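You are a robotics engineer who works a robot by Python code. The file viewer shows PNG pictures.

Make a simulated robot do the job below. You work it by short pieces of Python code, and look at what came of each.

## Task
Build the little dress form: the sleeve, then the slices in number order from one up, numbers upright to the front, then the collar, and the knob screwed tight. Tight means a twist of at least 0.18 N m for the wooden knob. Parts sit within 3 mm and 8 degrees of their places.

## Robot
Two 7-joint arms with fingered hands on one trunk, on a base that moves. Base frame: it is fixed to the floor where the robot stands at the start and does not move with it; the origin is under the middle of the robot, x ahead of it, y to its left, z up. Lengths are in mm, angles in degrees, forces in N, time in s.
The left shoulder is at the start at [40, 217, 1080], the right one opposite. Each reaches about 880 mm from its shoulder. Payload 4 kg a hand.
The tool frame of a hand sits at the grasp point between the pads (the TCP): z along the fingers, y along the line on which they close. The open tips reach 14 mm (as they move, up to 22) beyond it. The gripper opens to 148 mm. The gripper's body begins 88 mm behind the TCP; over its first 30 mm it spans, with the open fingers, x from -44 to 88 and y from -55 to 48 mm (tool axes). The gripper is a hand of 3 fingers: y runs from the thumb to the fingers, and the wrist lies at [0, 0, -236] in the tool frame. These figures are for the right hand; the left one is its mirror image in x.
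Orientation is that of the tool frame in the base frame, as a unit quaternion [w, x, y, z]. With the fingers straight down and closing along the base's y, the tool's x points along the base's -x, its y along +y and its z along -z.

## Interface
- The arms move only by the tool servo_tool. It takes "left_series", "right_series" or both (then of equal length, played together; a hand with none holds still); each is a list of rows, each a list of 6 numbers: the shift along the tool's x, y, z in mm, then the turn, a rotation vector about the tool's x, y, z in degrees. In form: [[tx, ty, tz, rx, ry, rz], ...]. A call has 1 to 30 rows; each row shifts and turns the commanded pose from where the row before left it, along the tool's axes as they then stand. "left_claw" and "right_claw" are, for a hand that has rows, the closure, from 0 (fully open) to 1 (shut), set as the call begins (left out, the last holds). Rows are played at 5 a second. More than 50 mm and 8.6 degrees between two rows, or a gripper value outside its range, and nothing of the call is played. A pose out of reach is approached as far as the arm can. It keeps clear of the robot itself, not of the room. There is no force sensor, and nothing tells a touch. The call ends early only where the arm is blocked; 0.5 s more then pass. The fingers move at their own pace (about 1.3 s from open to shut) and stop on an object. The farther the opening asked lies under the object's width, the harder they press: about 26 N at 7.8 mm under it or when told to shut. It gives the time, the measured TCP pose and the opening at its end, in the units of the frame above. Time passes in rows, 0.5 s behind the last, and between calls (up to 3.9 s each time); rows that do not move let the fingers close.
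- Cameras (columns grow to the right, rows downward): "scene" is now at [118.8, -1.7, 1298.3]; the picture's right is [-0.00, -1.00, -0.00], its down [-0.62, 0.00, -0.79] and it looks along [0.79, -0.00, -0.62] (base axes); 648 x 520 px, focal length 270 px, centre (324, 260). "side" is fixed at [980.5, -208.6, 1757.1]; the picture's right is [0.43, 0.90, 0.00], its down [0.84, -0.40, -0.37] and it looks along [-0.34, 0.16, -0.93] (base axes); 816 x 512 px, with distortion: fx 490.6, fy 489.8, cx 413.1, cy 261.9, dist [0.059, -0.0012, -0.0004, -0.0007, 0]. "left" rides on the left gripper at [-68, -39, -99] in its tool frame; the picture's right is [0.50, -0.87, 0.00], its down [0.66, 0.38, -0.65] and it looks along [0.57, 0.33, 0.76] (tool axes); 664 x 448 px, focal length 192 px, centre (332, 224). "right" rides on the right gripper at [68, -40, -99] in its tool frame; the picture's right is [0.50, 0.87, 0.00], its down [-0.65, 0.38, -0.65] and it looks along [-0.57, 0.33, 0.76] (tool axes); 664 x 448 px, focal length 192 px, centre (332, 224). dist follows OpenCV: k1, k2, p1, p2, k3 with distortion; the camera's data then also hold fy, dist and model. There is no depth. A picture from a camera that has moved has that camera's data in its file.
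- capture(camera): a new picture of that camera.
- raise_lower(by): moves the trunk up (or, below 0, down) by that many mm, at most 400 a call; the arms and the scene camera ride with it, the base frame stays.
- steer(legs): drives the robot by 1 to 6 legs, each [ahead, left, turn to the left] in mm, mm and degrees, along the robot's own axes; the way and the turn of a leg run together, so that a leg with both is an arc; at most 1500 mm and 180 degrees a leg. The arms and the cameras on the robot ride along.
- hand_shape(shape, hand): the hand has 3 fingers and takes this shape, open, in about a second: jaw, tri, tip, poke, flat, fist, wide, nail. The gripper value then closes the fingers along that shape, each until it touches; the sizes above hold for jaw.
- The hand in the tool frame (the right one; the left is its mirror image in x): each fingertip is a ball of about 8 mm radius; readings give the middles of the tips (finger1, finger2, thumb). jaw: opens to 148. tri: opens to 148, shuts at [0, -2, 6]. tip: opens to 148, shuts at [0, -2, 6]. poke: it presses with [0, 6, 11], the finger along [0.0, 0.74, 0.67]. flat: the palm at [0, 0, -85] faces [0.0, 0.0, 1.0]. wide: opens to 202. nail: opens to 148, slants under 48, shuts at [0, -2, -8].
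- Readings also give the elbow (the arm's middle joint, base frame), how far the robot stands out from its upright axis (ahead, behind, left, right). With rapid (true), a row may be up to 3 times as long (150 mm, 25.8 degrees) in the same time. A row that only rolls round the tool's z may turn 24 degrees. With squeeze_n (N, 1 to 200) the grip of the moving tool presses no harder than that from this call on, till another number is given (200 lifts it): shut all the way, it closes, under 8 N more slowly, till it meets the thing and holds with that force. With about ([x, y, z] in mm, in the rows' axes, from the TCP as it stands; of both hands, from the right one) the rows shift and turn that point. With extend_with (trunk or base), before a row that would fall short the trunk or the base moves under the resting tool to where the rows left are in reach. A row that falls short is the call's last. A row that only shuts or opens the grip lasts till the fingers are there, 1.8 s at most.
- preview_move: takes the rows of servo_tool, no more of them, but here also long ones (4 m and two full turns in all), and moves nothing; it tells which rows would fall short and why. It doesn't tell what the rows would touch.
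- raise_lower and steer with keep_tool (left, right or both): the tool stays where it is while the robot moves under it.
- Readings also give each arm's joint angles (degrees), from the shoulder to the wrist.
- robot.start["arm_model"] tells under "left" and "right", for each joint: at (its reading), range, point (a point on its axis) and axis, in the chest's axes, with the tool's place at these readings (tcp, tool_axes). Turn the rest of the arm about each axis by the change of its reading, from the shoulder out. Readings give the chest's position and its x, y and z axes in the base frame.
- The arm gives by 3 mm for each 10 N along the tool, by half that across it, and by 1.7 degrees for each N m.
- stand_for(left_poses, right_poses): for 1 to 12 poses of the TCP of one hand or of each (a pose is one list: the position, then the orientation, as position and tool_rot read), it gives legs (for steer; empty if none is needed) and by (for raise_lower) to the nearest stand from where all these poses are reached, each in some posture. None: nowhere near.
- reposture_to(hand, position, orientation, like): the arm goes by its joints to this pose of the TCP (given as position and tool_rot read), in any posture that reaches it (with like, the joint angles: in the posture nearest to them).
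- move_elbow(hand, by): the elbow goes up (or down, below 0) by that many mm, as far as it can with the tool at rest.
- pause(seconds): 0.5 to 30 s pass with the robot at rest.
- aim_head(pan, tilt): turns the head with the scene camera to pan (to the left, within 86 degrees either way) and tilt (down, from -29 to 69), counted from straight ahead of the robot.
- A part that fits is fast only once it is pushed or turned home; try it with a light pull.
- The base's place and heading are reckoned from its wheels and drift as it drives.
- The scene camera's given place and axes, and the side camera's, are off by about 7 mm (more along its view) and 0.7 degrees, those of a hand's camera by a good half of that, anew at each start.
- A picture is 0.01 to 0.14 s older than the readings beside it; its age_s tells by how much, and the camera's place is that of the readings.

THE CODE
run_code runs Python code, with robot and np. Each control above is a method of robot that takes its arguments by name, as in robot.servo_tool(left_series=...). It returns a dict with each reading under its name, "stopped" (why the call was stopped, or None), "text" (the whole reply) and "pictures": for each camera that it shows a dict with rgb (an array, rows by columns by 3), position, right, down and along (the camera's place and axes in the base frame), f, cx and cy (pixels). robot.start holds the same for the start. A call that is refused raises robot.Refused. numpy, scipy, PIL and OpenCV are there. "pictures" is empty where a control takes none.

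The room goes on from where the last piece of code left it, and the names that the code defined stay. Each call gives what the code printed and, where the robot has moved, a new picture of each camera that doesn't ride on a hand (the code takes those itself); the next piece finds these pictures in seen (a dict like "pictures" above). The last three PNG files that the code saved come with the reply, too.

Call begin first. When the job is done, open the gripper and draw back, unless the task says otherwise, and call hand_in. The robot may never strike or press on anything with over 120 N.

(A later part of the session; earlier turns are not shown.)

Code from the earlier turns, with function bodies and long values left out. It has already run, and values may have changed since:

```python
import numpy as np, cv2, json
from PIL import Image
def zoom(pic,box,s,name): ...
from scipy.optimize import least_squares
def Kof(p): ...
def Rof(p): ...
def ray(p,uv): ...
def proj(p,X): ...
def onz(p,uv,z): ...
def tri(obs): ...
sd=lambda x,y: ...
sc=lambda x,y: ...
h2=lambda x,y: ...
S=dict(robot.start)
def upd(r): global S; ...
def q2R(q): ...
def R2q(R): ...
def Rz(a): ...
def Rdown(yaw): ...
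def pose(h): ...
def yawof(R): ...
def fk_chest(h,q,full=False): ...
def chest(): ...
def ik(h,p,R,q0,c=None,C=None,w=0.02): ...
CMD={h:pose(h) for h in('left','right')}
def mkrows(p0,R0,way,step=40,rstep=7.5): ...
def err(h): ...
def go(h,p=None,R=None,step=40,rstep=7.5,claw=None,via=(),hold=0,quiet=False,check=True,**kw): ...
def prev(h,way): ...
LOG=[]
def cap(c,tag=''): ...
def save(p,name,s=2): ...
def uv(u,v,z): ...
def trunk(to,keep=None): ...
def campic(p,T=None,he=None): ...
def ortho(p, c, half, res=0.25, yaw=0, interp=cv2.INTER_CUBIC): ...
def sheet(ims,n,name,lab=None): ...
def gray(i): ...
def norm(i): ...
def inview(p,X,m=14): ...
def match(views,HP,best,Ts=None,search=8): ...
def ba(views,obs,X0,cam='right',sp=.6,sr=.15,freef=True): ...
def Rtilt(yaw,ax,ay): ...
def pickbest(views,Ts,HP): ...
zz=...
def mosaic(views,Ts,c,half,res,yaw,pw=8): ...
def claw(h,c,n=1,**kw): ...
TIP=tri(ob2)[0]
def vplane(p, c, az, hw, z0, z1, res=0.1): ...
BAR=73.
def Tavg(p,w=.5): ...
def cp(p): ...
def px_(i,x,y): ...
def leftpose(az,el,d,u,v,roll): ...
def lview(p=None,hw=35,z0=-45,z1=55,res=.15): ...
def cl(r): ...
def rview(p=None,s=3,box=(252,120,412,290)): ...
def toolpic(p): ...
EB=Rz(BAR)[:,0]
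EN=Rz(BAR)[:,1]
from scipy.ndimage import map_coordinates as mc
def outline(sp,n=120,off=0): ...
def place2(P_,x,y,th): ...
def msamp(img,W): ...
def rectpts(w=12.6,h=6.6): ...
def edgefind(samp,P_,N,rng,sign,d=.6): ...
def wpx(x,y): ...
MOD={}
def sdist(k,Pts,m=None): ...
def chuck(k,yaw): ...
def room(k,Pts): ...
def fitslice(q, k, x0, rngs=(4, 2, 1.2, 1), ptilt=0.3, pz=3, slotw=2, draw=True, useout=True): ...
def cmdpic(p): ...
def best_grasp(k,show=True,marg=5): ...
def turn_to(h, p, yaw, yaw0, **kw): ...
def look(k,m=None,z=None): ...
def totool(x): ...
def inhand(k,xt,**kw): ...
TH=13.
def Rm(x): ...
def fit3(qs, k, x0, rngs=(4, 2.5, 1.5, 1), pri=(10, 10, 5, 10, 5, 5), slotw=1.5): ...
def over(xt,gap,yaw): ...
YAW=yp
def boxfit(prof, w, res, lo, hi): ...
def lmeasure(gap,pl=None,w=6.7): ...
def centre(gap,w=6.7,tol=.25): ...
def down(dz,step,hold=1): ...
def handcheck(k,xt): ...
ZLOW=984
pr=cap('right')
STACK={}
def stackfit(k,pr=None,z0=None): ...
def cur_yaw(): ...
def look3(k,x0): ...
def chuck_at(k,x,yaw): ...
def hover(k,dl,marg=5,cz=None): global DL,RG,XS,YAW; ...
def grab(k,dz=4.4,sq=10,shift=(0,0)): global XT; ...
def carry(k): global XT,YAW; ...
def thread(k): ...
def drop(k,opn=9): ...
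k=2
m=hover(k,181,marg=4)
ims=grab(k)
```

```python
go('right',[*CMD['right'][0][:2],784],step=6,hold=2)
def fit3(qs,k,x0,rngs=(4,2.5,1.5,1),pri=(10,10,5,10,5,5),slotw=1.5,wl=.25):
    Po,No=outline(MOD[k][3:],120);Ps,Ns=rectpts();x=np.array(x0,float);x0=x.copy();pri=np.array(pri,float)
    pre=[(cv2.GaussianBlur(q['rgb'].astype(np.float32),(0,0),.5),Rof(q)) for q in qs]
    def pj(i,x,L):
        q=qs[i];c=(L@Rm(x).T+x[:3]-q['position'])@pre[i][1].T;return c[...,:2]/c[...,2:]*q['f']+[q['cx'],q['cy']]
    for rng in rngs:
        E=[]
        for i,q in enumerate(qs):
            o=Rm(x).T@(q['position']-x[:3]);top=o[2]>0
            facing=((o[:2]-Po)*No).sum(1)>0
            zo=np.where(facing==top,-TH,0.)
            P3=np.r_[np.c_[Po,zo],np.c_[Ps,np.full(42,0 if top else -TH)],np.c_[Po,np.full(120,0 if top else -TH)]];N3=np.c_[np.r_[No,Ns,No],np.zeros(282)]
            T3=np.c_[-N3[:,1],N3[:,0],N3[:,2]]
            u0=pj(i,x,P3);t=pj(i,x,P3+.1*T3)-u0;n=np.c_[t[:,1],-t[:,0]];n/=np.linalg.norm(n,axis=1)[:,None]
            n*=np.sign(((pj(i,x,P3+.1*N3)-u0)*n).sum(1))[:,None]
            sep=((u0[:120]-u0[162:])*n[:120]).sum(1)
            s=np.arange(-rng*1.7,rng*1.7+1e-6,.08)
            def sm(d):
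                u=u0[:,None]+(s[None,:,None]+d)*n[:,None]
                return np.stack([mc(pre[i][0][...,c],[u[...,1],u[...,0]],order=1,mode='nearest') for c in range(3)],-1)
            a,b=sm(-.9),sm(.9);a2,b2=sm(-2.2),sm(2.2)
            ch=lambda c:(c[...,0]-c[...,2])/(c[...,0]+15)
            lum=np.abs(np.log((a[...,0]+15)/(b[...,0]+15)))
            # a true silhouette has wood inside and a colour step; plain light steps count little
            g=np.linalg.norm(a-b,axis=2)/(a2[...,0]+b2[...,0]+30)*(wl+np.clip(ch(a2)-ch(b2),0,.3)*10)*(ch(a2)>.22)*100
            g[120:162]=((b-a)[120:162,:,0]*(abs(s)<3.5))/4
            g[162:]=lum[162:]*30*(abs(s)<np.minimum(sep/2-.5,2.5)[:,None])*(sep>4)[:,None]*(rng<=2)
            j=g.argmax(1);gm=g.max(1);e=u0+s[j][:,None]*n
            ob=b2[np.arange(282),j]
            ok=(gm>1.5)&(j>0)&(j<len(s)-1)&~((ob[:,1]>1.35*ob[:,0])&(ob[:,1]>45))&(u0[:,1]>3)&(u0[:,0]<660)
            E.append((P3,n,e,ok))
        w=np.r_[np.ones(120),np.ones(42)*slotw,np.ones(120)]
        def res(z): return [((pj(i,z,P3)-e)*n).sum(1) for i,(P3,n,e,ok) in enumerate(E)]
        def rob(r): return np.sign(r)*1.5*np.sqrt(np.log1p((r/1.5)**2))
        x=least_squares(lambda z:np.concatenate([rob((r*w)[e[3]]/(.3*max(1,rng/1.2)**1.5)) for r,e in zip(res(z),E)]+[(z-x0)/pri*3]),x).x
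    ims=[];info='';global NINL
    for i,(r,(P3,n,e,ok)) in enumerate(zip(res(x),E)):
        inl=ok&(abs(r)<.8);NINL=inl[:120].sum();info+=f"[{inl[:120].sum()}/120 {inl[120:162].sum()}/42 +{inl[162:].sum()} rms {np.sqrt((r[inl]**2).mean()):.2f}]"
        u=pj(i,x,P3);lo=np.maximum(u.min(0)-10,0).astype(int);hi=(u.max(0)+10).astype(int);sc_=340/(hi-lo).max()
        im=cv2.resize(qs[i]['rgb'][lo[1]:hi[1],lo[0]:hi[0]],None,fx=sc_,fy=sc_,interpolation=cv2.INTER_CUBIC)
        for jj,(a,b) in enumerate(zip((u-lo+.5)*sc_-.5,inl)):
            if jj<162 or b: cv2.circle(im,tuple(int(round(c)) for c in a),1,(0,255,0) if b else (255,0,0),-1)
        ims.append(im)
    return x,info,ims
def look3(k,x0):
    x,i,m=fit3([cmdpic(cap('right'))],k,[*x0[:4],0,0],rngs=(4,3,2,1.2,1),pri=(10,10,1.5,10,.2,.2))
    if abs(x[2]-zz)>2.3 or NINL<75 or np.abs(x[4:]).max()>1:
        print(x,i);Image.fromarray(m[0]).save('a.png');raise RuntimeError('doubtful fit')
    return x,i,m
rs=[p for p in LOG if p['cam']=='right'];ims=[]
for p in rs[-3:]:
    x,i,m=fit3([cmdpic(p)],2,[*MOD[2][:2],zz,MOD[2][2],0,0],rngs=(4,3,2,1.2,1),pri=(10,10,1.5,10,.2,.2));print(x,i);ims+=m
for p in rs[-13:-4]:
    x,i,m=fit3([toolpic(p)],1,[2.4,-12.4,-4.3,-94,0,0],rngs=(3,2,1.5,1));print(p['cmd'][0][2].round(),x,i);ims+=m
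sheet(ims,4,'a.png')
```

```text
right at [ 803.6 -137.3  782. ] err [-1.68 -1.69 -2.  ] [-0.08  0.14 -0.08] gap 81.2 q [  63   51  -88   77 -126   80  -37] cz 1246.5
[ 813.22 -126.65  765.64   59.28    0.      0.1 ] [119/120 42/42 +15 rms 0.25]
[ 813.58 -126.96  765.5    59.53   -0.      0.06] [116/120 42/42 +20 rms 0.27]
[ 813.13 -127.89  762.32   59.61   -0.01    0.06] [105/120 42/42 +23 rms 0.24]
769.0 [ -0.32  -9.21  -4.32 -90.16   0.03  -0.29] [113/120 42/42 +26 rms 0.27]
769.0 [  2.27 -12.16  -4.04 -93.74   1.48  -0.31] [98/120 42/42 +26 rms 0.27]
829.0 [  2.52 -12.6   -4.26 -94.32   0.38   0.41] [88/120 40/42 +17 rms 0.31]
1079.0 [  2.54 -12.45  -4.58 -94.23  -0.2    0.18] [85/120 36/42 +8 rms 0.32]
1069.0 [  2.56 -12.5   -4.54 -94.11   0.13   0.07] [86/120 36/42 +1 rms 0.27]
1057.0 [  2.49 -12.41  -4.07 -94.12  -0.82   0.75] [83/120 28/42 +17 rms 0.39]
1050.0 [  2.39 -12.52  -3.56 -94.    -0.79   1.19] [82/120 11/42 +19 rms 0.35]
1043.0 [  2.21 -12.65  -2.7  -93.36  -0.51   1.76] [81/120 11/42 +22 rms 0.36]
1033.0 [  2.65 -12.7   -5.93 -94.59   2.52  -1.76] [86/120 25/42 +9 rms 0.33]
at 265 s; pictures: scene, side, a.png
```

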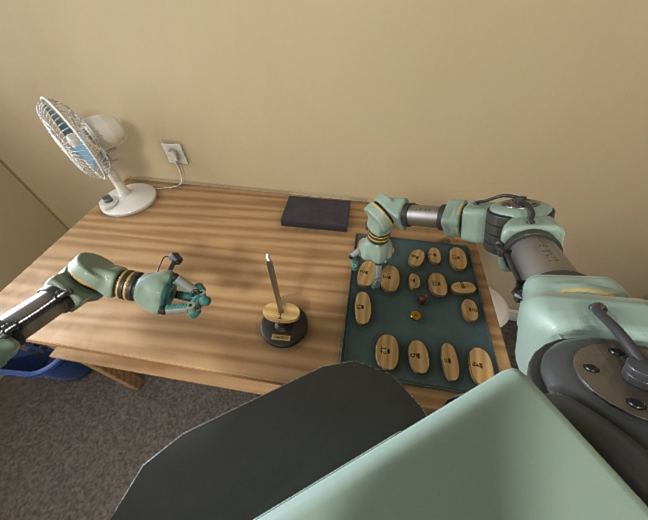

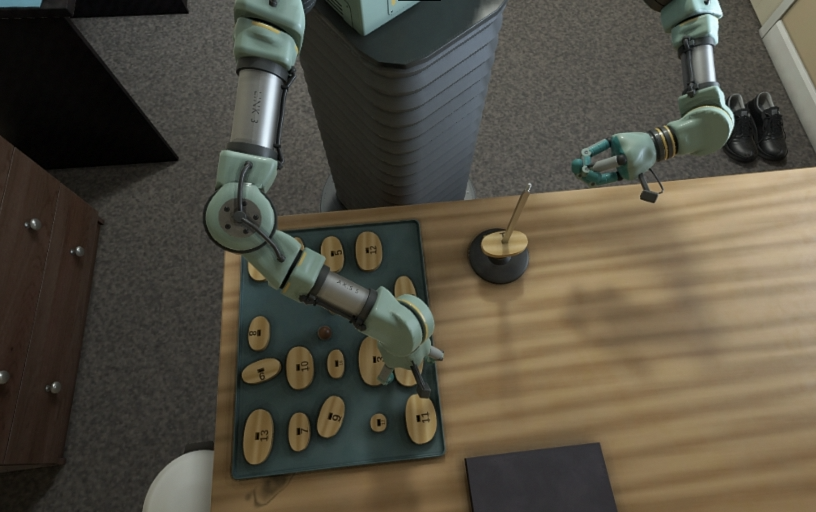

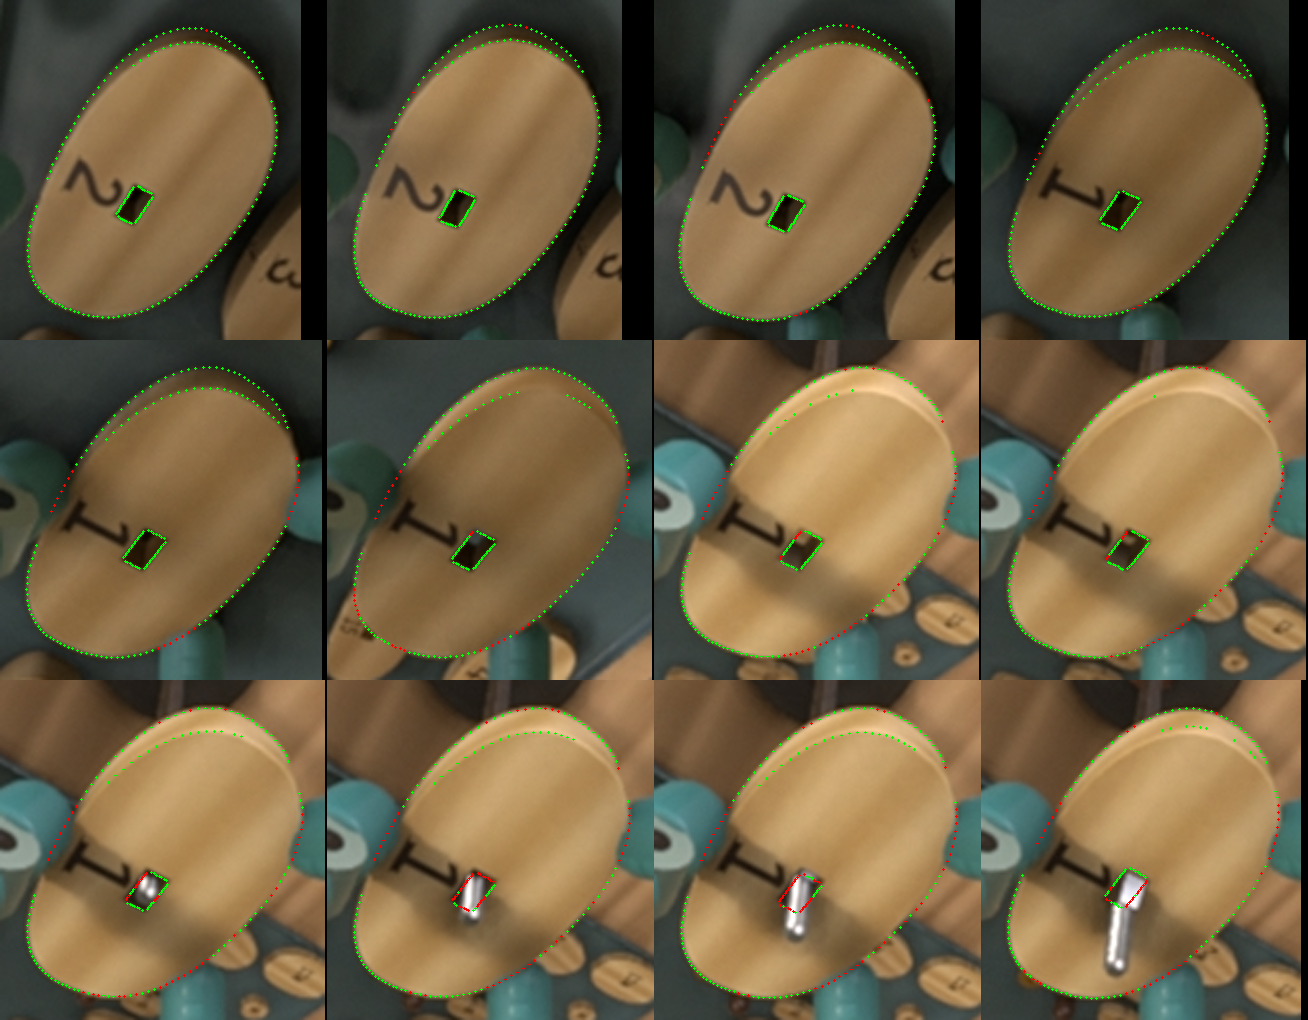

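```python
def slipz(k,xt):
    x,i,m=fit3([toolpic(cap('right'))],k,xt,rngs=(3,2,1),pri=(.05,.05,10,.05,.05,.05),slotw=0);print(f'  slip {x[2]-xt[2]:.2f}',i,'err',err('right')[0]);return x[2]-xt[2],m[0]
def thread(k):
    d,zh,im=centre(6,tol=.5);ims=[im]
    down(zh-3,2,2);d,zh,im=centre(3,tol=.35);ims=[im]
    down(zh+4,1.5);ims.append(lmeasure(-4)[-1]);s,m=slipz(k,XT)
    if s>1.0: sheet(ims+[m],3,'a.png');raise RuntimeError('caught at the tip')
    down(13,4,0);down(15,2);s,m=slipz(k,XT);ims.append(lview(None,35,-55,25,.2))
    if s>1.2: sheet(ims+[m],4,'a.png');raise RuntimeError('caught at the taper')
    return ims
k=2;YAW=MOD[k][2]+90+1;c_=chuck(k,YAW)[0]
go('right',[*c_,784],YAW,step=3,hold=2)
XS,i,m=look3(k,[*MOD[k][:2],zz,MOD[k][2]]);print(XS,i)
ims=grab(k);sheet(m+ims,4,'a.png')
```

```text
right at [ 808.6 -138.9  782.8] err [-0.84 -2.27 -1.2 ] [-0.14 -0.08 -0.19] gap 81.2 q [  64   51  -88   76 -125   80  -41] cz 1246.5
[ 814.8  -127.48  765.79   59.54   -0.01    0.14] [111/120 42/42 +20 rms 0.26]
  down [  0.52  -9.55  -3.1  -91.38   0.09  -0.1 ] [105/120 42/42 +25 rms 0.28] [[42.2, 25.4, 5.9], [-40.8, 24.9, 5.2], [-0.5, -48.9, 5.6]]
  shut [  1.89  -9.54  -3.3  -93.07   1.02  -0.3 ] [99/120 42/42 +26 rms 0.27] [[33.6, 22.9, 4.6], [-33.1, 22.3, 4.8], [0.4, -41.4, 5.6]]
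  lifted [  2.23 -11.73  -3.68 -93.23   0.38   0.06] [94/120 42/42 +24 rms 0.27]
at 272 s; pictures: scene, side, a.png
```

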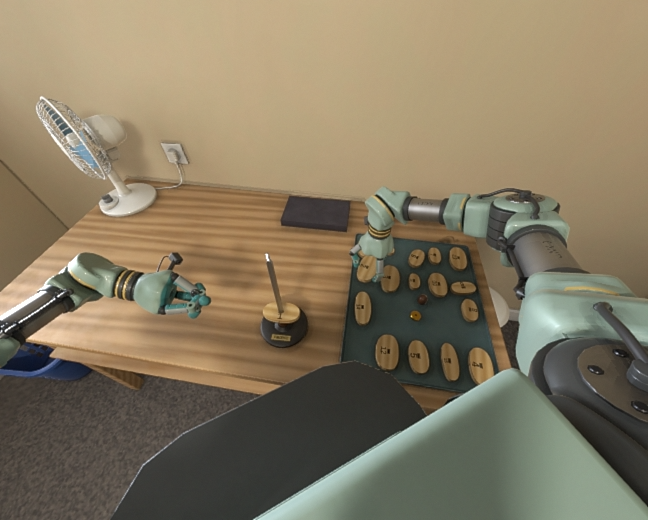

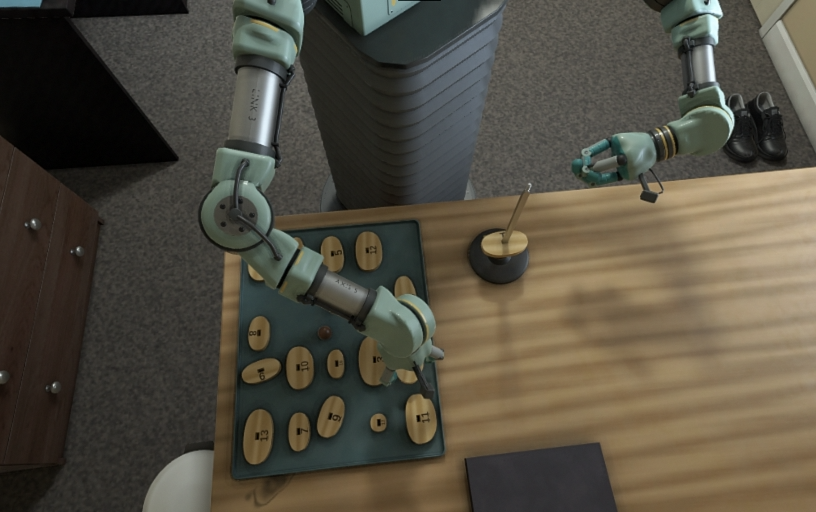

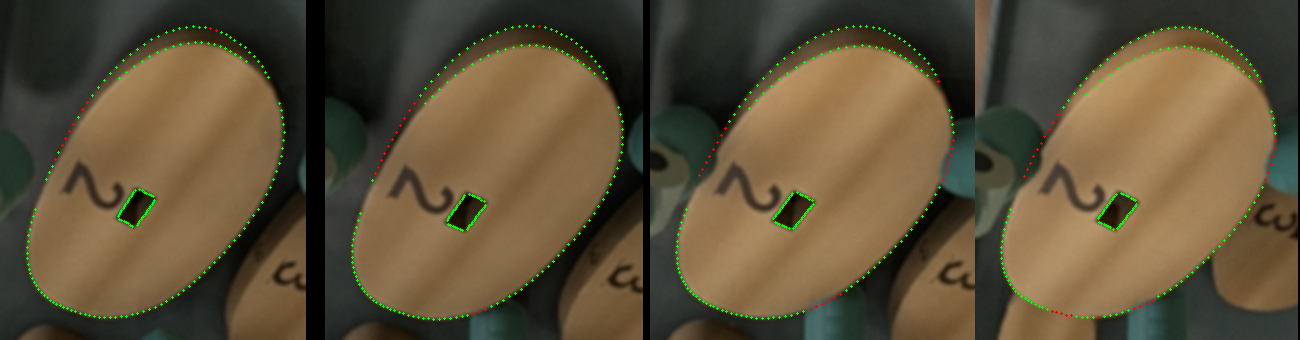

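```python
def place(k,**kw):
    m=carry(k);ims=[m]+thread(k)+drop(k,**kw);sheet(ims,6,'a.png')
place(2)
```

```text
right at [ 698.4  147.8 1082.1] err [ 0.9   0.5  -0.96] [ 0.05 -0.25 -0.2 ] gap 67.2 q [ 102   26  -94  102 -114  108 -110] cz 1246.1
  in hand [  2.33 -11.31  -4.08 -93.59  -0.71   0.05] [89/120 38/42 +14 rms 0.33] err [ 0.9   0.5  -0.96]
  stud -0.60 (0.15) slot -0.64 z 2.3 (33) d -0.04
  stud -0.50 (0.15) slot -0.56 z 2.5 (33) d -0.06
  slip -0.01 [86/120 41/42 +0 rms 0.28] err [-1.31  0.07 -3.36]
  slip 0.09 [89/120 17/42 +13 rms 0.37] err [ 0.49 -0.23 -1.16]
right at [ 697.4  145.7 1107. ] err [ 0.09 -1.73  2.  ] [ 0.05 -0.25 -0.47] gap 91.5 q [ 105   26  -93  101 -112  110 -112] cz 1246.8
  stack 2 [685.11 149.08 843.25 163.79   0.8    0.67] [115/120 21/42 +0 rms 0.27]
at 297 s; pictures: scene, side
```

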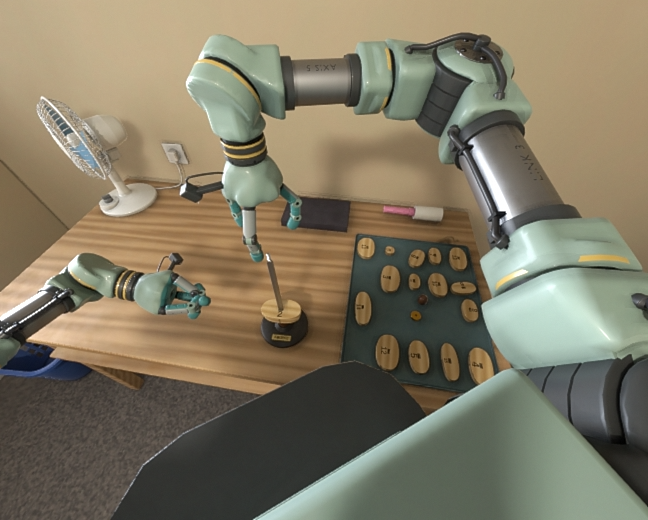

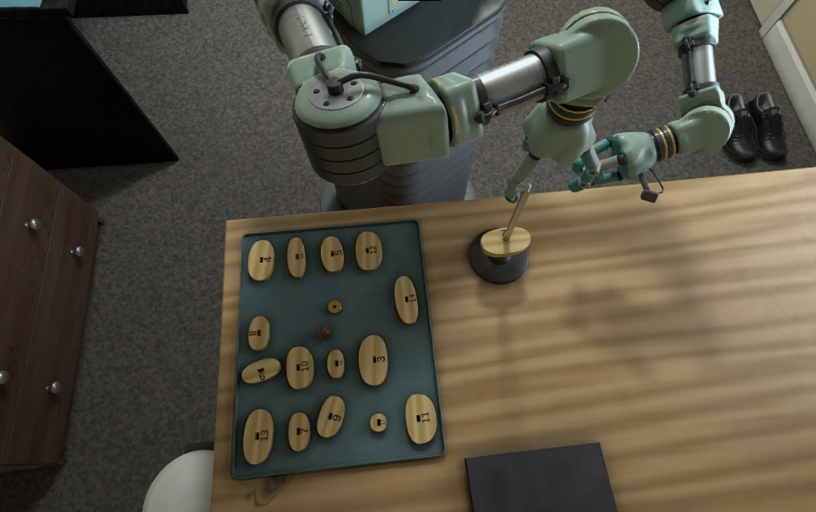

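```python
ERRS=[]
_go=go
def go(h,*a,**kw):
    r=_go(h,*a,**kw)
    if h=='right': ERRS.append(err(h)[0])
    return r
def sync(n=4):
    if len(ERRS)>=3:
        e=np.mean(ERRS[-n:],0)*.7;CMD['right']=(CMD['right'][0]+e,CMD['right'][1]);ERRS.clear()
def strip(ims,name='a.png',H=340):
    out=np.hstack([cv2.resize(i,(int(i.shape[1]*H/i.shape[0]),H),interpolation=cv2.INTER_AREA) for i in ims]);Image.fromarray(out).save(name)
def carry(k):
    global YAW,XT
    xt=XT;yp=BAR+90-xt[3];yp=(yp+30)%360-30
    p=CMD['right'][0];go('right',[p[0],p[1],860],quiet=True)
    ym=(YAW+yp)/2
    turn_to('right',[*(p[:2]*.4+np.array([650,-60])*.6),1000],ym,YAW,quiet=True)
    trunk(1250,keep='both')
    turn_to('right',[660,-10,1120],yp,ym,quiet=True,hold=1);YAW=yp
    go('right',[*over(xt,0,yp)[:2],1120],quiet=True,hold=1)
    go('right',over(xt,25,yp),step=15,hold=2,quiet=True);sync(3)
    x,m=handcheck(k,xt)
    if np.abs(x-xt)[:3].max()>2.5 or np.abs(x[4:]).max()>3.5: Image.fromarray(m).save('a.png');raise RuntimeError('slice moved or tilted')
    XT=xt=np.r_[x[:4],(x[4:]+xt[4:])/2];YAW=yp=yp+((BAR+90-xt[3]-yp+180)%360-180)
    go('right',over(xt,8,yp),yp,step=5,hold=2)
    return m
def thread(k):
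    d,zh,im=centre(7,tol=.6);ims=[im]
    down(zh-3.2,2,2);d,zh,im=centre(3,tol=.35);ims=[im]
    down(zh+4,1.5);ims.append(lmeasure(-4)[-1]);s,m=slipz(k,XT)
    if s>1.0: strip(ims+[m]);raise RuntimeError('caught at the tip')
    down(13,4,0);down(15,2);s,m=slipz(k,XT);ims.append(lview(None,35,-55,25,.2))
    if s>1.2: strip(ims+[m]);raise RuntimeError('caught at the taper')
    return ims
def place(k,**kw):
    m=carry(k);ims=[m]+thread(k)+drop(k,**kw);strip(ims,'b.png')
def pick(k,dl,marg=5,cz=None,**kw):
    sync();m=hover(k,dl,marg,cz);ims=grab(k,**kw);strip([ims[0],ims[2]],'a.png',260)
pick(3,0);place(3)
```

```text
right at [ 785.4 -190.9  799.2] err [ 0.65 -4.03 -0.8 ] [-0.13 -0.09 -0.08] gap 83.1 q [  41   54  -51   81 -146   99  115] cz 1251.5
  seen [ 781.94 -189.34  765.72   68.34    0.02   -0.06] [115/120 42/42 +16 rms 0.21] map [ 782.88 -191.86   69.46]
  seen [ 782.74 -190.19  766.1    68.29    0.01   -0.06] [119/120 42/42 +22 rms 0.21]
  down [ 0.59 -5.13 -4.8  89.91  0.05 -0.09] [119/120 42/42 +24 rms 0.23] [[43.3, 25.6, 5.6], [-42.6, 24.5, 6.0], [0.9, -50.6, 6.6]]
  shut [ 2.75 -7.37 -4.78 86.33  0.71 -0.03] [100/120 42/42 +25 rms 0.23] [[30.5, 19.5, 4.6], [-30.5, 18.8, 4.9], [-0.3, -44.3, 5.5]]
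  lifted [ 2.29 -7.83 -4.94 87.19  0.59  0.27] [100/120 42/42 +6 rms 0.23]
  in hand [ 2.95 -7.78 -4.89 87.5   1.15  0.33] [94/120 37/42 +25 rms 0.31] err [ 0.38 -0.41 -0.21]
right at [ 676.1  145.8 1078.6] err [-1.21 -1.22 -1.66] [-0.09 -0.07  0.21] gap 67.0 q [  89   25  -75  106 -135  131   63] cz 1247.1
  stud -0.90 (0.14) slot -1.64 z 5.4 (41) d -0.74
  stud -0.90 (0.15) slot -0.66 z 4.9 (35) d 0.24
  stud -0.80 (0.14) slot -0.84 z 3.4 (37) d -0.04
  slip -0.07 [88/120 40/42 +25 rms 0.31] err [ 0.43 -1.91 -1.06]
  slip 0.30 [94/120 34/42 +25 rms 0.37] err [ 1.13 -0.91  0.04]
right at [ 677.1  145.5 1104.2] err [ 0.43 -1.71 -0.8 ] [-0.09 -0.07  0.21] gap 91.2 q [  92   25  -75  105 -133  132   62] cz 1247.9
  stack 3 [685.06 145.89 856.39 165.97  -0.25   0.02] [108/120 18/42 +0 rms 0.31]
at 343 s; pictures: scene, side, a.png, b.png
```

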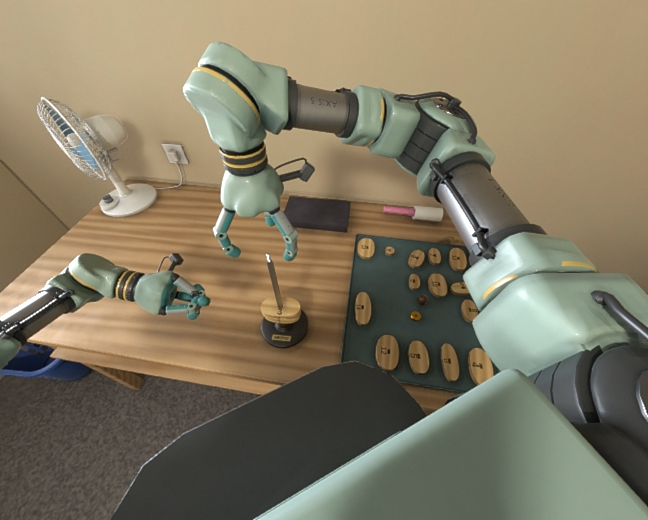

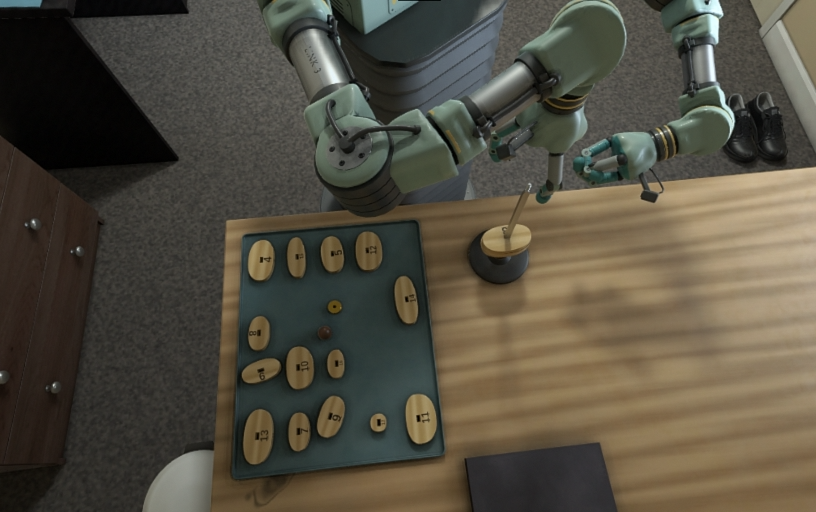

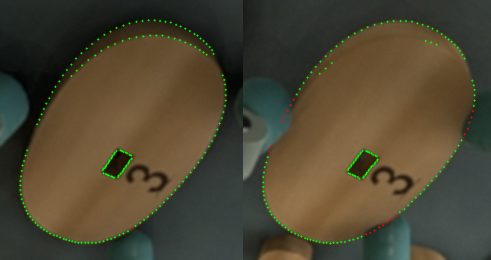

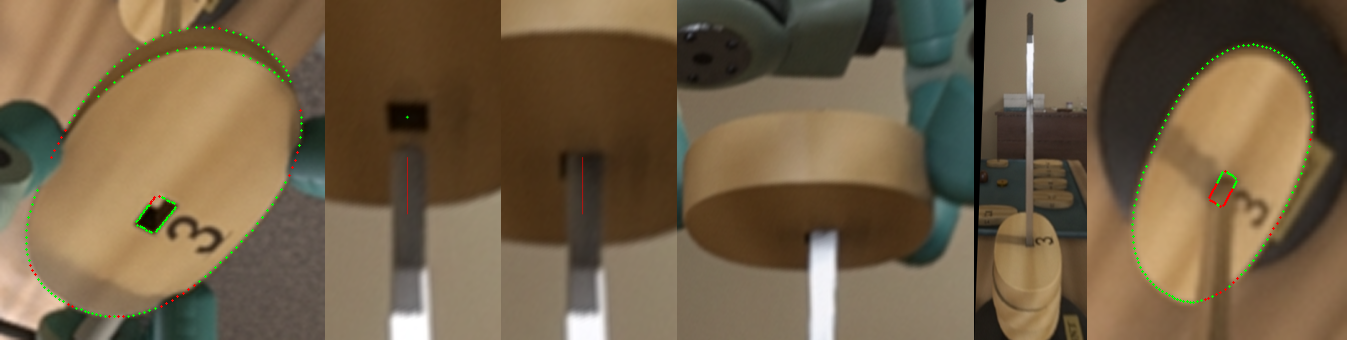

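```python
def elbow(minj3=-92):
    if S['right_joint angles'][2]>minj3:
        upd(robot.move_elbow(hand='right',by=60 if S['right_joint angles'][2]>-80 else 35));print('  elbow',S['right_elbow'],np.round(S['right_joint angles']),err('right')[0])
go('right',[660,20,1110],quiet=True);elbow()
pick(4,-177+360,marg=4.5);place(4)
```

```text
elbow [621.9, -258.3, 1321.7] [ 107.   46.  -91.  121. -113.  115.   66.] [-0.6 -3.  -0.7]
right at [ 478.7 -336.5  800.9] err [-0.28 -1.13  0.9 ] [-0.11  0.02 -0.01] gap 76.7 q [  86  106 -137  123 -139   56  -40] cz 1249.5
  seen [ 480.67 -326.94  766.21   67.02    0.09    0.06] [119/120 42/42 +19 rms 0.30] map [ 479.83 -326.33   67.89]
  seen [ 481.56 -326.74  766.76   66.7     0.08    0.1 ] [117/120 42/42 +24 rms 0.31]
  down [  2.72  -9.1   -3.95 -92.71  -0.01  -0.13] [107/120 42/42 +28 rms 0.31] [[40.1, 22.7, 6.2], [-39.8, 22.5, 6.2], [0.1, -45.3, 5.9]]
  shut [  5.11 -11.36  -3.81 -96.18   1.05  -0.91] [98/120 42/42 +27 rms 0.28] [[28.8, 18.1, 5.3], [-28.0, 18.1, 4.4], [0.6, -42.8, 5.6]]
  lifted [  4.33 -11.28  -4.45 -93.7   -1.31   0.53] [95/120 42/42 +18 rms 0.32]
  in hand [  4.17 -11.15  -4.58 -94.06  -1.35   0.96] [90/120 41/42 +16 rms 0.31] err [ 0.14 -0.36  0.74]
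right at [ 697.5  147.7 1080.1] err [ 0.12 -1.79  0.15] [-0.09 -0.07  0.28] gap 62.4 q [  96   26  -86  102 -123  117 -115] cz 1251.1
  stud -0.60 (0.14) slot 0.54 z 5.7 (37) d 1.14
  stud -0.50 (0.15) slot -0.74 z 5.3 (40) d -0.24
  stud -0.50 (0.14) slot -0.84 z 3.8 (37) d -0.34
  slip 0.09 [89/120 39/42 +15 rms 0.31] err [-0.26 -0.49 -0.05]
  slip 0.24 [85/120 17/42 +16 rms 0.33] err [ 0.74 -1.79 -0.15]
right at [ 699.6  149.9 1103.4] err [ 1.24  0.71 -1.6 ] [-0.02 -0.16  0.28] gap 84.9 q [  99   25  -86  100 -121  119 -117] cz 1248.6
  stack 4 [684.82 150.01 874.44 161.07   0.38   1.04] [87/120 21/42 +0 rms 0.37]
at 390 s; pictures: scene, side, a.png, b.png
```

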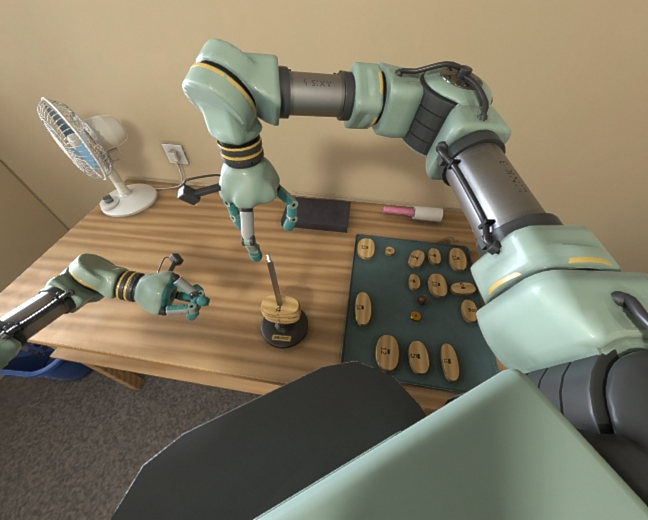

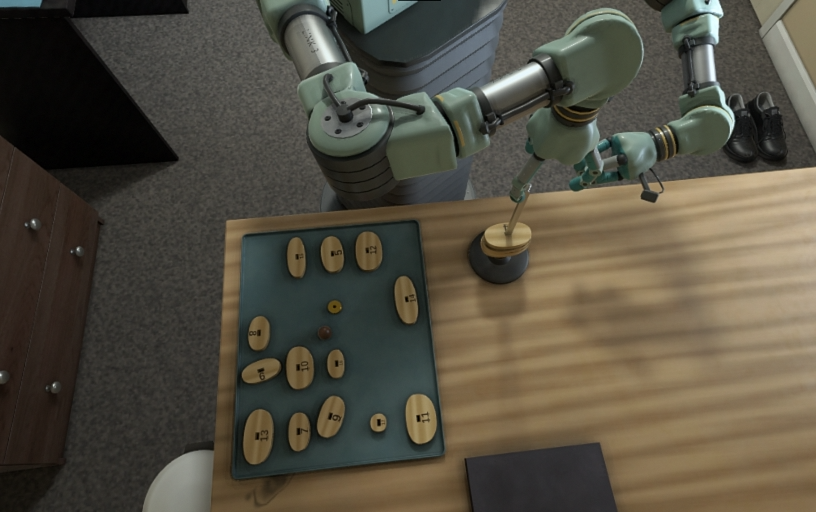

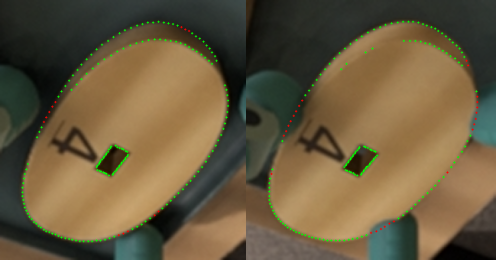

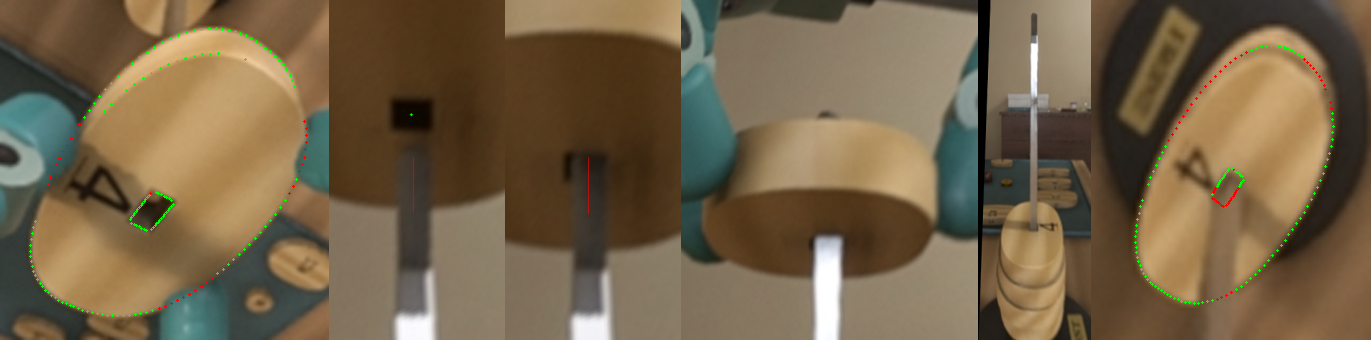

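```python
def ztop(k): return 830.2+TH*(k-1)
def lstack(k,z0=None,z1=None,res=.25):
    pl=cap('left');q=cp(pl);z0=z0 or max(ztop(k)-130,740)-TIP[2];z1=z1 or ztop(k)+45-TIP[2]
    im=vplane(q,TIP,BAR+90,45,z0,z1,res)
    o=q['position']
    for j in range(max(1,k-3),k+1):
        W=place2(outline(MOD[j][3:],60)[0],TIP[0],TIP[1],BAR+90);X=np.c_[W,np.full(60,ztop(j))]
        if j<k: X=X[(X-TIP)@EB>MOD[j][3]*.9]
        t=((TIP-o)@EB)/((X-o)@EB);Y=o+(X-o)*t[:,None]-TIP
        for a in Y: cv2.circle(im,(int((a@EN+45)/res),int((z1-a[2])/res)),1,(255,0,0),-1)
    return im
Image.fromarray(lstack(4)).save('a.png')
```

```text
at 390 s; pictures: a.png
```

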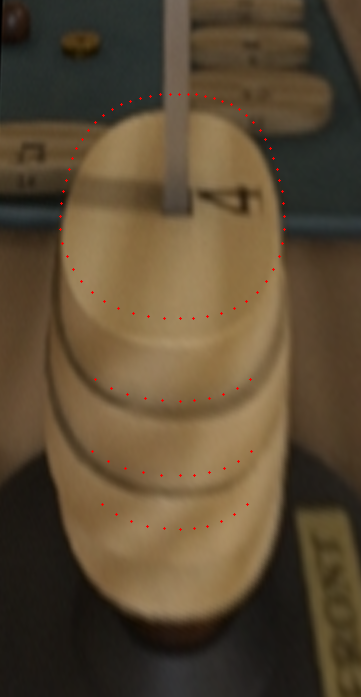

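```python
def drop(k,opn=9,top=None):
    top=top or ztop(k-1)
    zl=max(ZLOW,top+18.5+1.5)
    go('right',[*CMD['right'][0][:2],zl],step=6,hold=1,quiet=True)
    claw('right',cl(RG+opn),4)
    go('right',[*CMD['right'][0][:2],1105],step=25,hold=2)
    m=stackfit(k,z0=ztop(k));return [lstack(k),m]
def nxt(k,dl,**kw):
    go('right',[660,20,1110],quiet=True);elbow()
    pick(k,dl,**kw);place(k)
nxt(5,180)
```

```text
elbow [619.2, -255.7, 1336.7] [ 109.   46.  -95.  120. -110.  111. -115.] [ 3.1 -0.8 -0.8]
right at [ 527.6 -190.   799.4] err [-1.47  0.04 -0.6 ] [ 0.    0.   -0.06] gap 70.8 q [  62   80 -112  134 -153   71  -12] cz 1246.0
  seen [ 533.06 -183.98  766.14   74.15    0.02    0.03] [119/120 42/42 +20 rms 0.25] map [ 530.98 -183.18   74.44]
  seen [ 531.66 -184.51  765.86   74.04    0.03    0.07] [116/120 42/42 +26 rms 0.25]
  down [  0.27  -6.95  -4.11 -90.07   0.02  -0.09] [111/120 42/42 +28 rms 0.29] [[37.9, 22.2, 6.3], [-37.3, 20.3, 5.7], [-0.1, -43.5, 5.3]]
  shut [  2.87  -9.09  -3.67 -94.58   2.2   -0.19] [95/120 42/42 +28 rms 0.29] [[26.0, 16.8, 5.0], [-24.8, 16.6, 5.0], [0.1, -37.7, 5.6]]
  lifted [  2.43  -9.31  -4.2  -93.03  -0.21   1.57] [90/120 39/42 +23 rms 0.27]
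  in hand [  2.38  -8.2   -4.58 -93.22  -1.45   0.13] [86/120 36/42 +13 rms 0.29] err [-0.25  0.07  0.44]
right at [ 693.5  148.1 1078.8] err [-0.61 -0.18 -1.15] [ 0.07 -0.09 -0.03] gap 54.5 q [ 102   26  -95  102 -113  107 -109] cz 1250.1
  stud -0.90 (0.09) slot 0.04 z 6.5 (37) d 0.94
  stud -0.90 (0.09) slot 0.04 z 6.6 (38) d 0.94
  stud -1.00 (0.09) slot -0.16 z 6.3 (39) d 0.84
  stud -1.00 (0.11) slot -1.26 z 6.0 (40) d -0.26
  stud -1.00 (0.14) slot -1.36 z 4.1 (39) d -0.36
  stud -1.00 (0.14) slot -0.54 z 4.0 (38) d 0.46
  stud -1.00 (0.13) slot -1.64 z 4.8 (37) d -0.64
  stud -1.00 (0.13) slot -1.46 z 4.7 (42) d -0.46
  stud -1.10 (0.14) slot -0.74 z 4.2 (37) d 0.36
  slip 0.42 [75/120 32/42 +20 rms 0.38] err [-0.9   0.27 -0.35]
  slip 0.56 [82/120 16/42 +22 rms 0.35] err [-0.6  -1.03 -0.35]
right at [ 695.6  149.7 1106. ] err [-0.3   1.97  1.  ] [ 0.07 -0.09 -0.03] gap 77.9 q [ 105   25  -94  101 -112  109 -111] cz 1254.2
  stack 5 [685.13 147.77 880.56 160.19   0.36   0.4 ] [78/120 16/42 +0 rms 0.37]
at 443 s; pictures: scene, side, a.png, b.png
```

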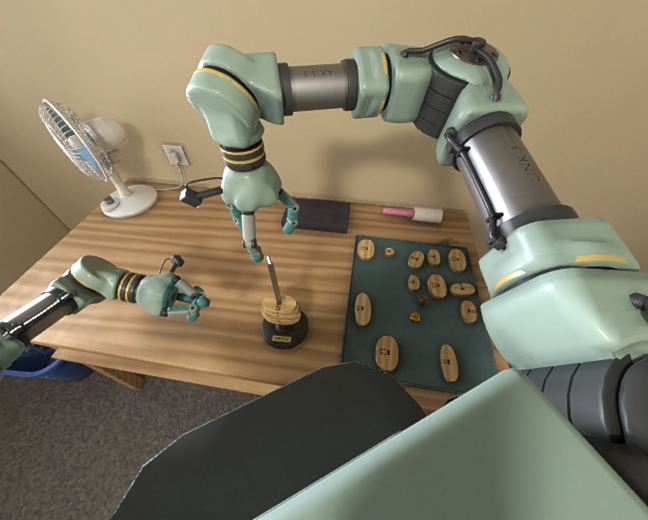

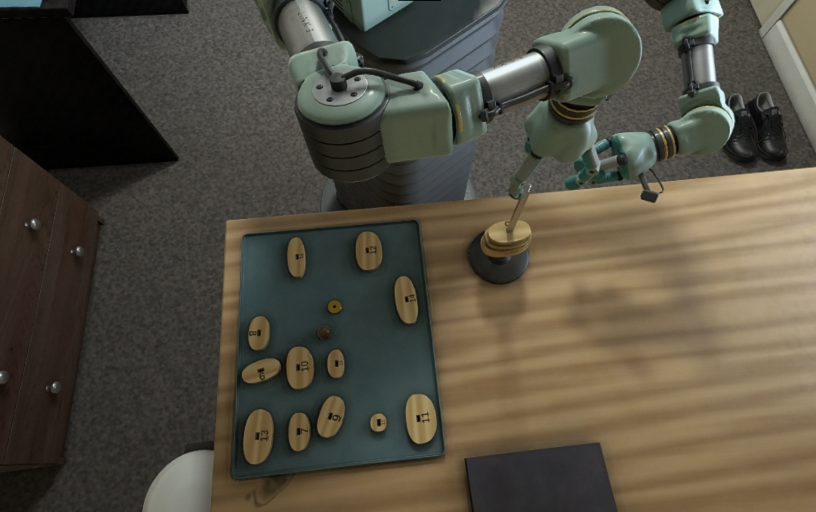

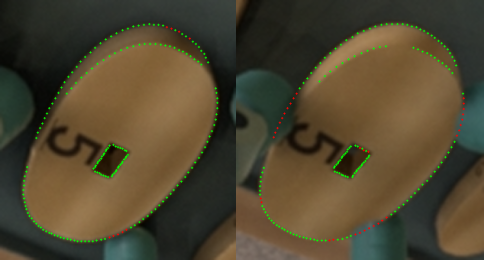

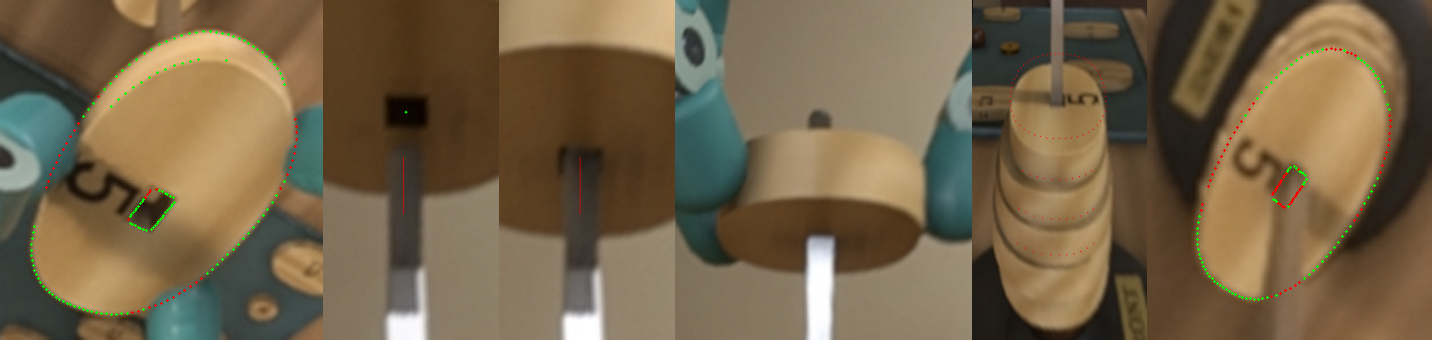

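```python
print(err('left'))
nxt(6,174,marg=4.5)
```

```text
(array([ 1.64,  1.46, -0.75]), array([ 0.38,  0.08, -0.35]))
right at [ 701.6 -398.8  799.4] err [ 0.34 -0.57 -0.6 ] [-0.18 -0.15  0.01] gap 62.2 q [  55   81  -91   78 -106   63    6] cz 1248.0
  seen [ 706.07 -402.32  765.42   -5.73    0.13    0.  ] [103/120 42/42 +22 rms 0.34] map [ 706.27 -403.18   -5.29]
  seen [ 705.59 -402.53  765.23   -5.86    0.11    0.  ] [101/120 42/42 +22 rms 0.34]
  down [ -4.13  -6.72  -3.77 -83.95   0.03  -0.11] [102/120 42/42 +26 rms 0.31] [[33.5, 19.5, 4.5], [-33.0, 19.4, 6.5], [0.1, -38.4, 6.4]]
  shut [-17.59  -8.63  -3.12 -63.04  -1.34  -1.81] [85/120 41/42 +20 rms 0.28] [[27.8, 14.4, 4.8], [-20.8, 9.6, 4.6], [-0.2, -29.6, 4.8]]
  lifted [-17.35  -8.43  -3.3  -61.35  -0.87  -1.15] [104/120 42/42 +7 rms 0.30]
  in hand [-17.2   -8.38  -2.94 -61.86  -2.5    0.44] [75/120 35/42 +18 rms 0.36] err [ 0.21  0.75 -0.83]
right at [ 679.3  130.5 1077.6] err [ 0.01  0.65 -0.71] [-0.06 -0.15 -0.29] gap 46.0 q [  96   29  -86  108 -122  117  -79] cz 1254.4
  stud -0.10 (0.03) slot 0.44 z 7.6 (39) d 0.54
  stud -0.30 (0.14) slot 0.24 z 2.4 (36) d 0.54
  stud -0.40 (0.14) slot 0.16 z 2.4 (35) d 0.56
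  stud -0.40 (0.12) slot -0.96 z 3.2 (35) d -0.56
  stud -0.40 (0.13) slot 0.06 z 3.0 (38) d 0.46
  stud -0.40 (0.13) slot -1.04 z 2.8 (43) d -0.64
  slip 0.53 [80/120 28/42 +14 rms 0.39] err [-0.    1.54  0.39]
  slip 1.11 [69/120 10/42 +11 rms 0.36] err [ 0.7  -1.76 -0.71]
right at [ 678.9  130.3 1105.2] err [-0.7   0.54  0.2 ] [-0.06 -0.15 -0.29] gap 70.6 q [  99   28  -85  106 -121  120  -81] cz 1250.1
  stack 6 [685.46 148.01 892.56 158.8    0.21   0.25] [94/120 8/42 +0 rms 0.25]
at 495 s; pictures: scene, side, a.png, b.png
```

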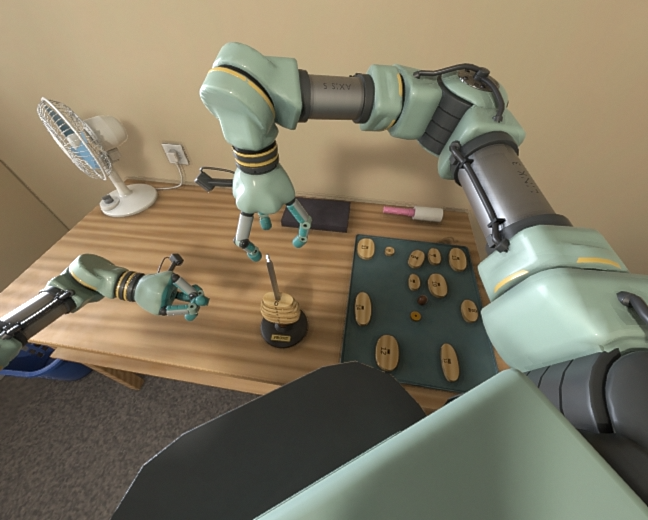

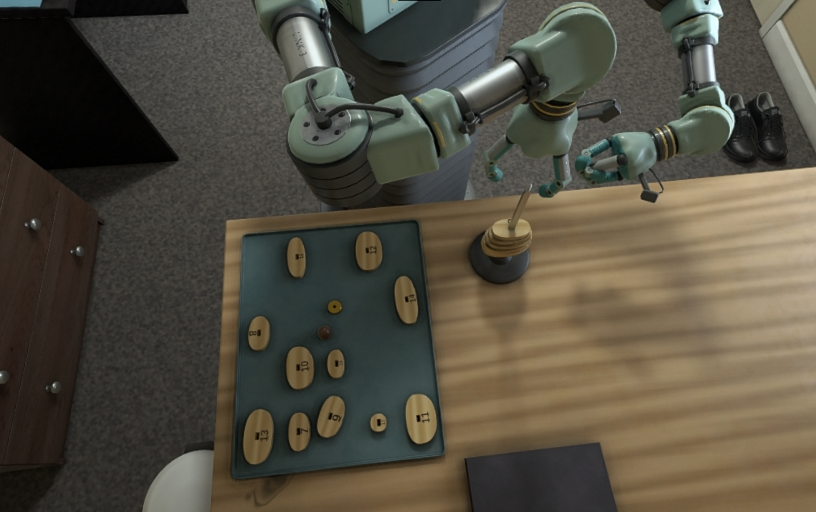

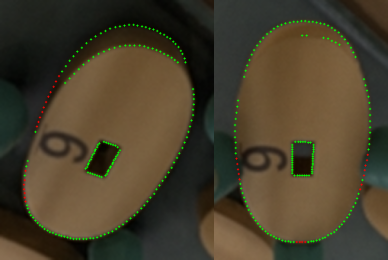

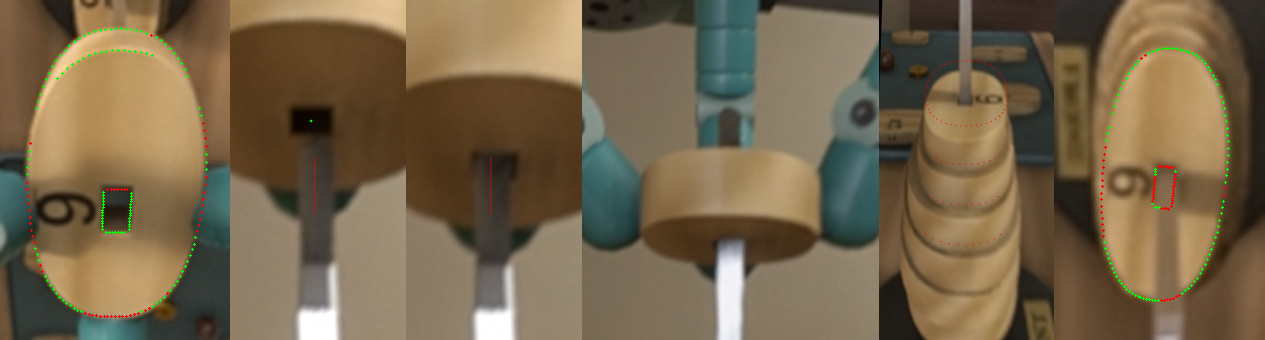

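```python
def lmeasure(gap,pl=None,w=6.7):
    pl=pl or cap('left');I=vplane(cp(pl),TIP,BAR+90,14,-32,22,.1).astype(np.float32)
    row=lambda z:int((22-z)*10)
    B=cv2.blur(I[row(-3 if gap>0 else gap-3):row(-19)],(1,15));G=np.linalg.norm(B[:,8:]-B[:,:-8],axis=2).mean(0);xs=(np.arange(len(G))+4-140)*.1
    cc=np.arange(-4,4,.02);sc_=np.minimum(np.interp(cc-2.65,xs,G),np.interp(cc+2.65,xs,G))+.5*(np.interp(cc-2.65,xs,G)+np.interp(cc+2.65,xs,G));cs=cc[sc_.argmax()];ss=sc_.max()/400
    ch=zh=sh=None
    if gap>2:
        R_=cv2.blur(I[...,0],(60,30));R_[:row(gap+6)]=255;R_[row(max(gap-5,1.5)):]=255;R_[:,:50]=255;R_[:,-50:]=255
        y,x_=np.unravel_index(R_.argmin(),R_.shape);zh=22-y*.1
        ch,sh=boxfit(-I[y-12:y+13,:,0].mean(0),w,.1,(x_-140)*.1-1.5,(x_-140)*.1+1.5)
    im=I.astype(np.uint8);cv2.line(im,(int(140+cs*10),row(-3)),(int(140+cs*10),row(-12)),(255,0,0),1)
    if ch is not None: cv2.circle(im,(int(140+ch*10),row(zh)),2,(0,255,0),-1)
    return cs,ss,ch,zh,sh,im
def centre(gap,w=6.7,tol=.25):
    o=[]
    for it in range(6):
        cs,ss,ch,zh,sh,im=lmeasure(gap,w=w);d=ch-cs;o.append(round(d,2))
        if abs(d)>5 or sh<6 or ss<.04: print(cs,ss,ch,zh,sh);Image.fromarray(im).save('a.png');raise RuntimeError('bad measure')
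        if abs(d)<tol or it==5: break
        go('right',CMD['right'][0]-EN*d*(.9 if it==0 else .6),hold=2,quiet=True)
    print(f'  stud {cs:.2f} ({ss:.2f}) gap {zh:.1f} d',*o)
    return d,zh,im
for p in [p for p in LOG if p['cam']=='left'][-9:-2]: print(lmeasure(3,p)[:2],end=' ')
print()
nxt(7,0,marg=4.5,cz=1120)
```

```text
(np.float64(-0.1599999999999966), np.float64(0.2536942863464356)) (np.float64(-0.23999999999999666), np.float64(0.18135047578811636)) (np.float64(-0.23999999999999666), np.float64(0.16971403121948242)) (np.float64(-0.2599999999999967), np.float64(0.17837249040603653)) (np.float64(-0.23999999999999666), np.float64(0.18635267591476434)) (np.float64(-0.23999999999999666), np.float64(0.20370657777786236)) (np.float64(-0.1599999999999966), np.float64(0.08366045284271234)) 
  elbow [619.2, -257.0, 1340.0] [ 109.   46.  -96.  120. -110.  110.  -81.] [ 1.  -0.4 -0.4]
trunk 1120.7 {'left': array([ 1.24, -0.94,  1.15]), 'right': array([-0.62, -1.12,  2.2 ])}
right at [ 846.7 -370.7  800.2] err [-0.67 -1.07  0.2 ] [-0.04 -0.23 -0.23] gap 59.3 q [  74   63  -78   50 -125  100   80] cz 1120.7
  seen [ 846.33 -374.28  764.66   69.95    0.05   -0.07] [111/120 42/42 +24 rms 0.28] map [ 845.27 -375.48   70.31]
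  seen [ 846.77 -374.06  764.56   69.31    0.08   -0.08] [112/120 42/42 +27 rms 0.30]
  down [-0.04 -6.28 -4.92 89.19  0.12 -0.04] [117/120 42/42 +30 rms 0.33] [[31.9, 19.3, 4.4], [-31.9, 17.6, 5.8], [0.4, -36.6, 6.7]]
  shut [-3.1  -7.92 -4.78 95.8   3.98 -0.63] [92/120 42/42 +25 rms 0.26] [[19.2, 14.2, 4.1], [-19.6, 14.3, 4.2], [-0.2, -31.9, 5.6]]
  lifted [-2.76 -8.45 -5.18 94.84  4.06 -1.22] [82/120 42/42 +18 rms 0.28]
trunk 1250.5 {'left': array([ 2.04, -0.84, -0.65]), 'right': array([-2.33, -0.36, -1.3 ])}
  in hand [-2.32 -8.39 -5.06 94.91  3.01 -0.29] [86/120 35/42 +26 rms 0.31] err [-1.61  0.46  0.42]
right at [ 677.6  152.7 1080.5] err [-1.05 -0.51  0.07] [-0.25 -0.45 -0.26] gap 43.1 q [  93   25  -82  105 -127  122   76] cz 1249.8
  stud -0.84 (0.27) gap 6.8 d -0.2
  stud -0.76 (0.23) gap 3.0 d -0.5 -0.58 0.52 0.5 -0.6 -0.6
  slip -0.07 [86/120 42/42 +26 rms 0.32] err [-0.83  0.13 -0.33]
  slip 0.84 [62/120 31/42 +16 rms 0.44] err [0.37 0.13 0.47]
right at [ 680.8  153.9 1104.4] err [ 2.67  0.53 -0.6 ] [-0.16 -0.38 -0.26] gap 66.5 q [  97   24  -82  104 -125  123   74] cz 1249.8
  stack 7 [684.06 148.17 908.74 162.09   0.18   0.23] [70/120 12/42 +0 rms 0.33]
at 555 s; pictures: scene, side, a.png, b.png
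```

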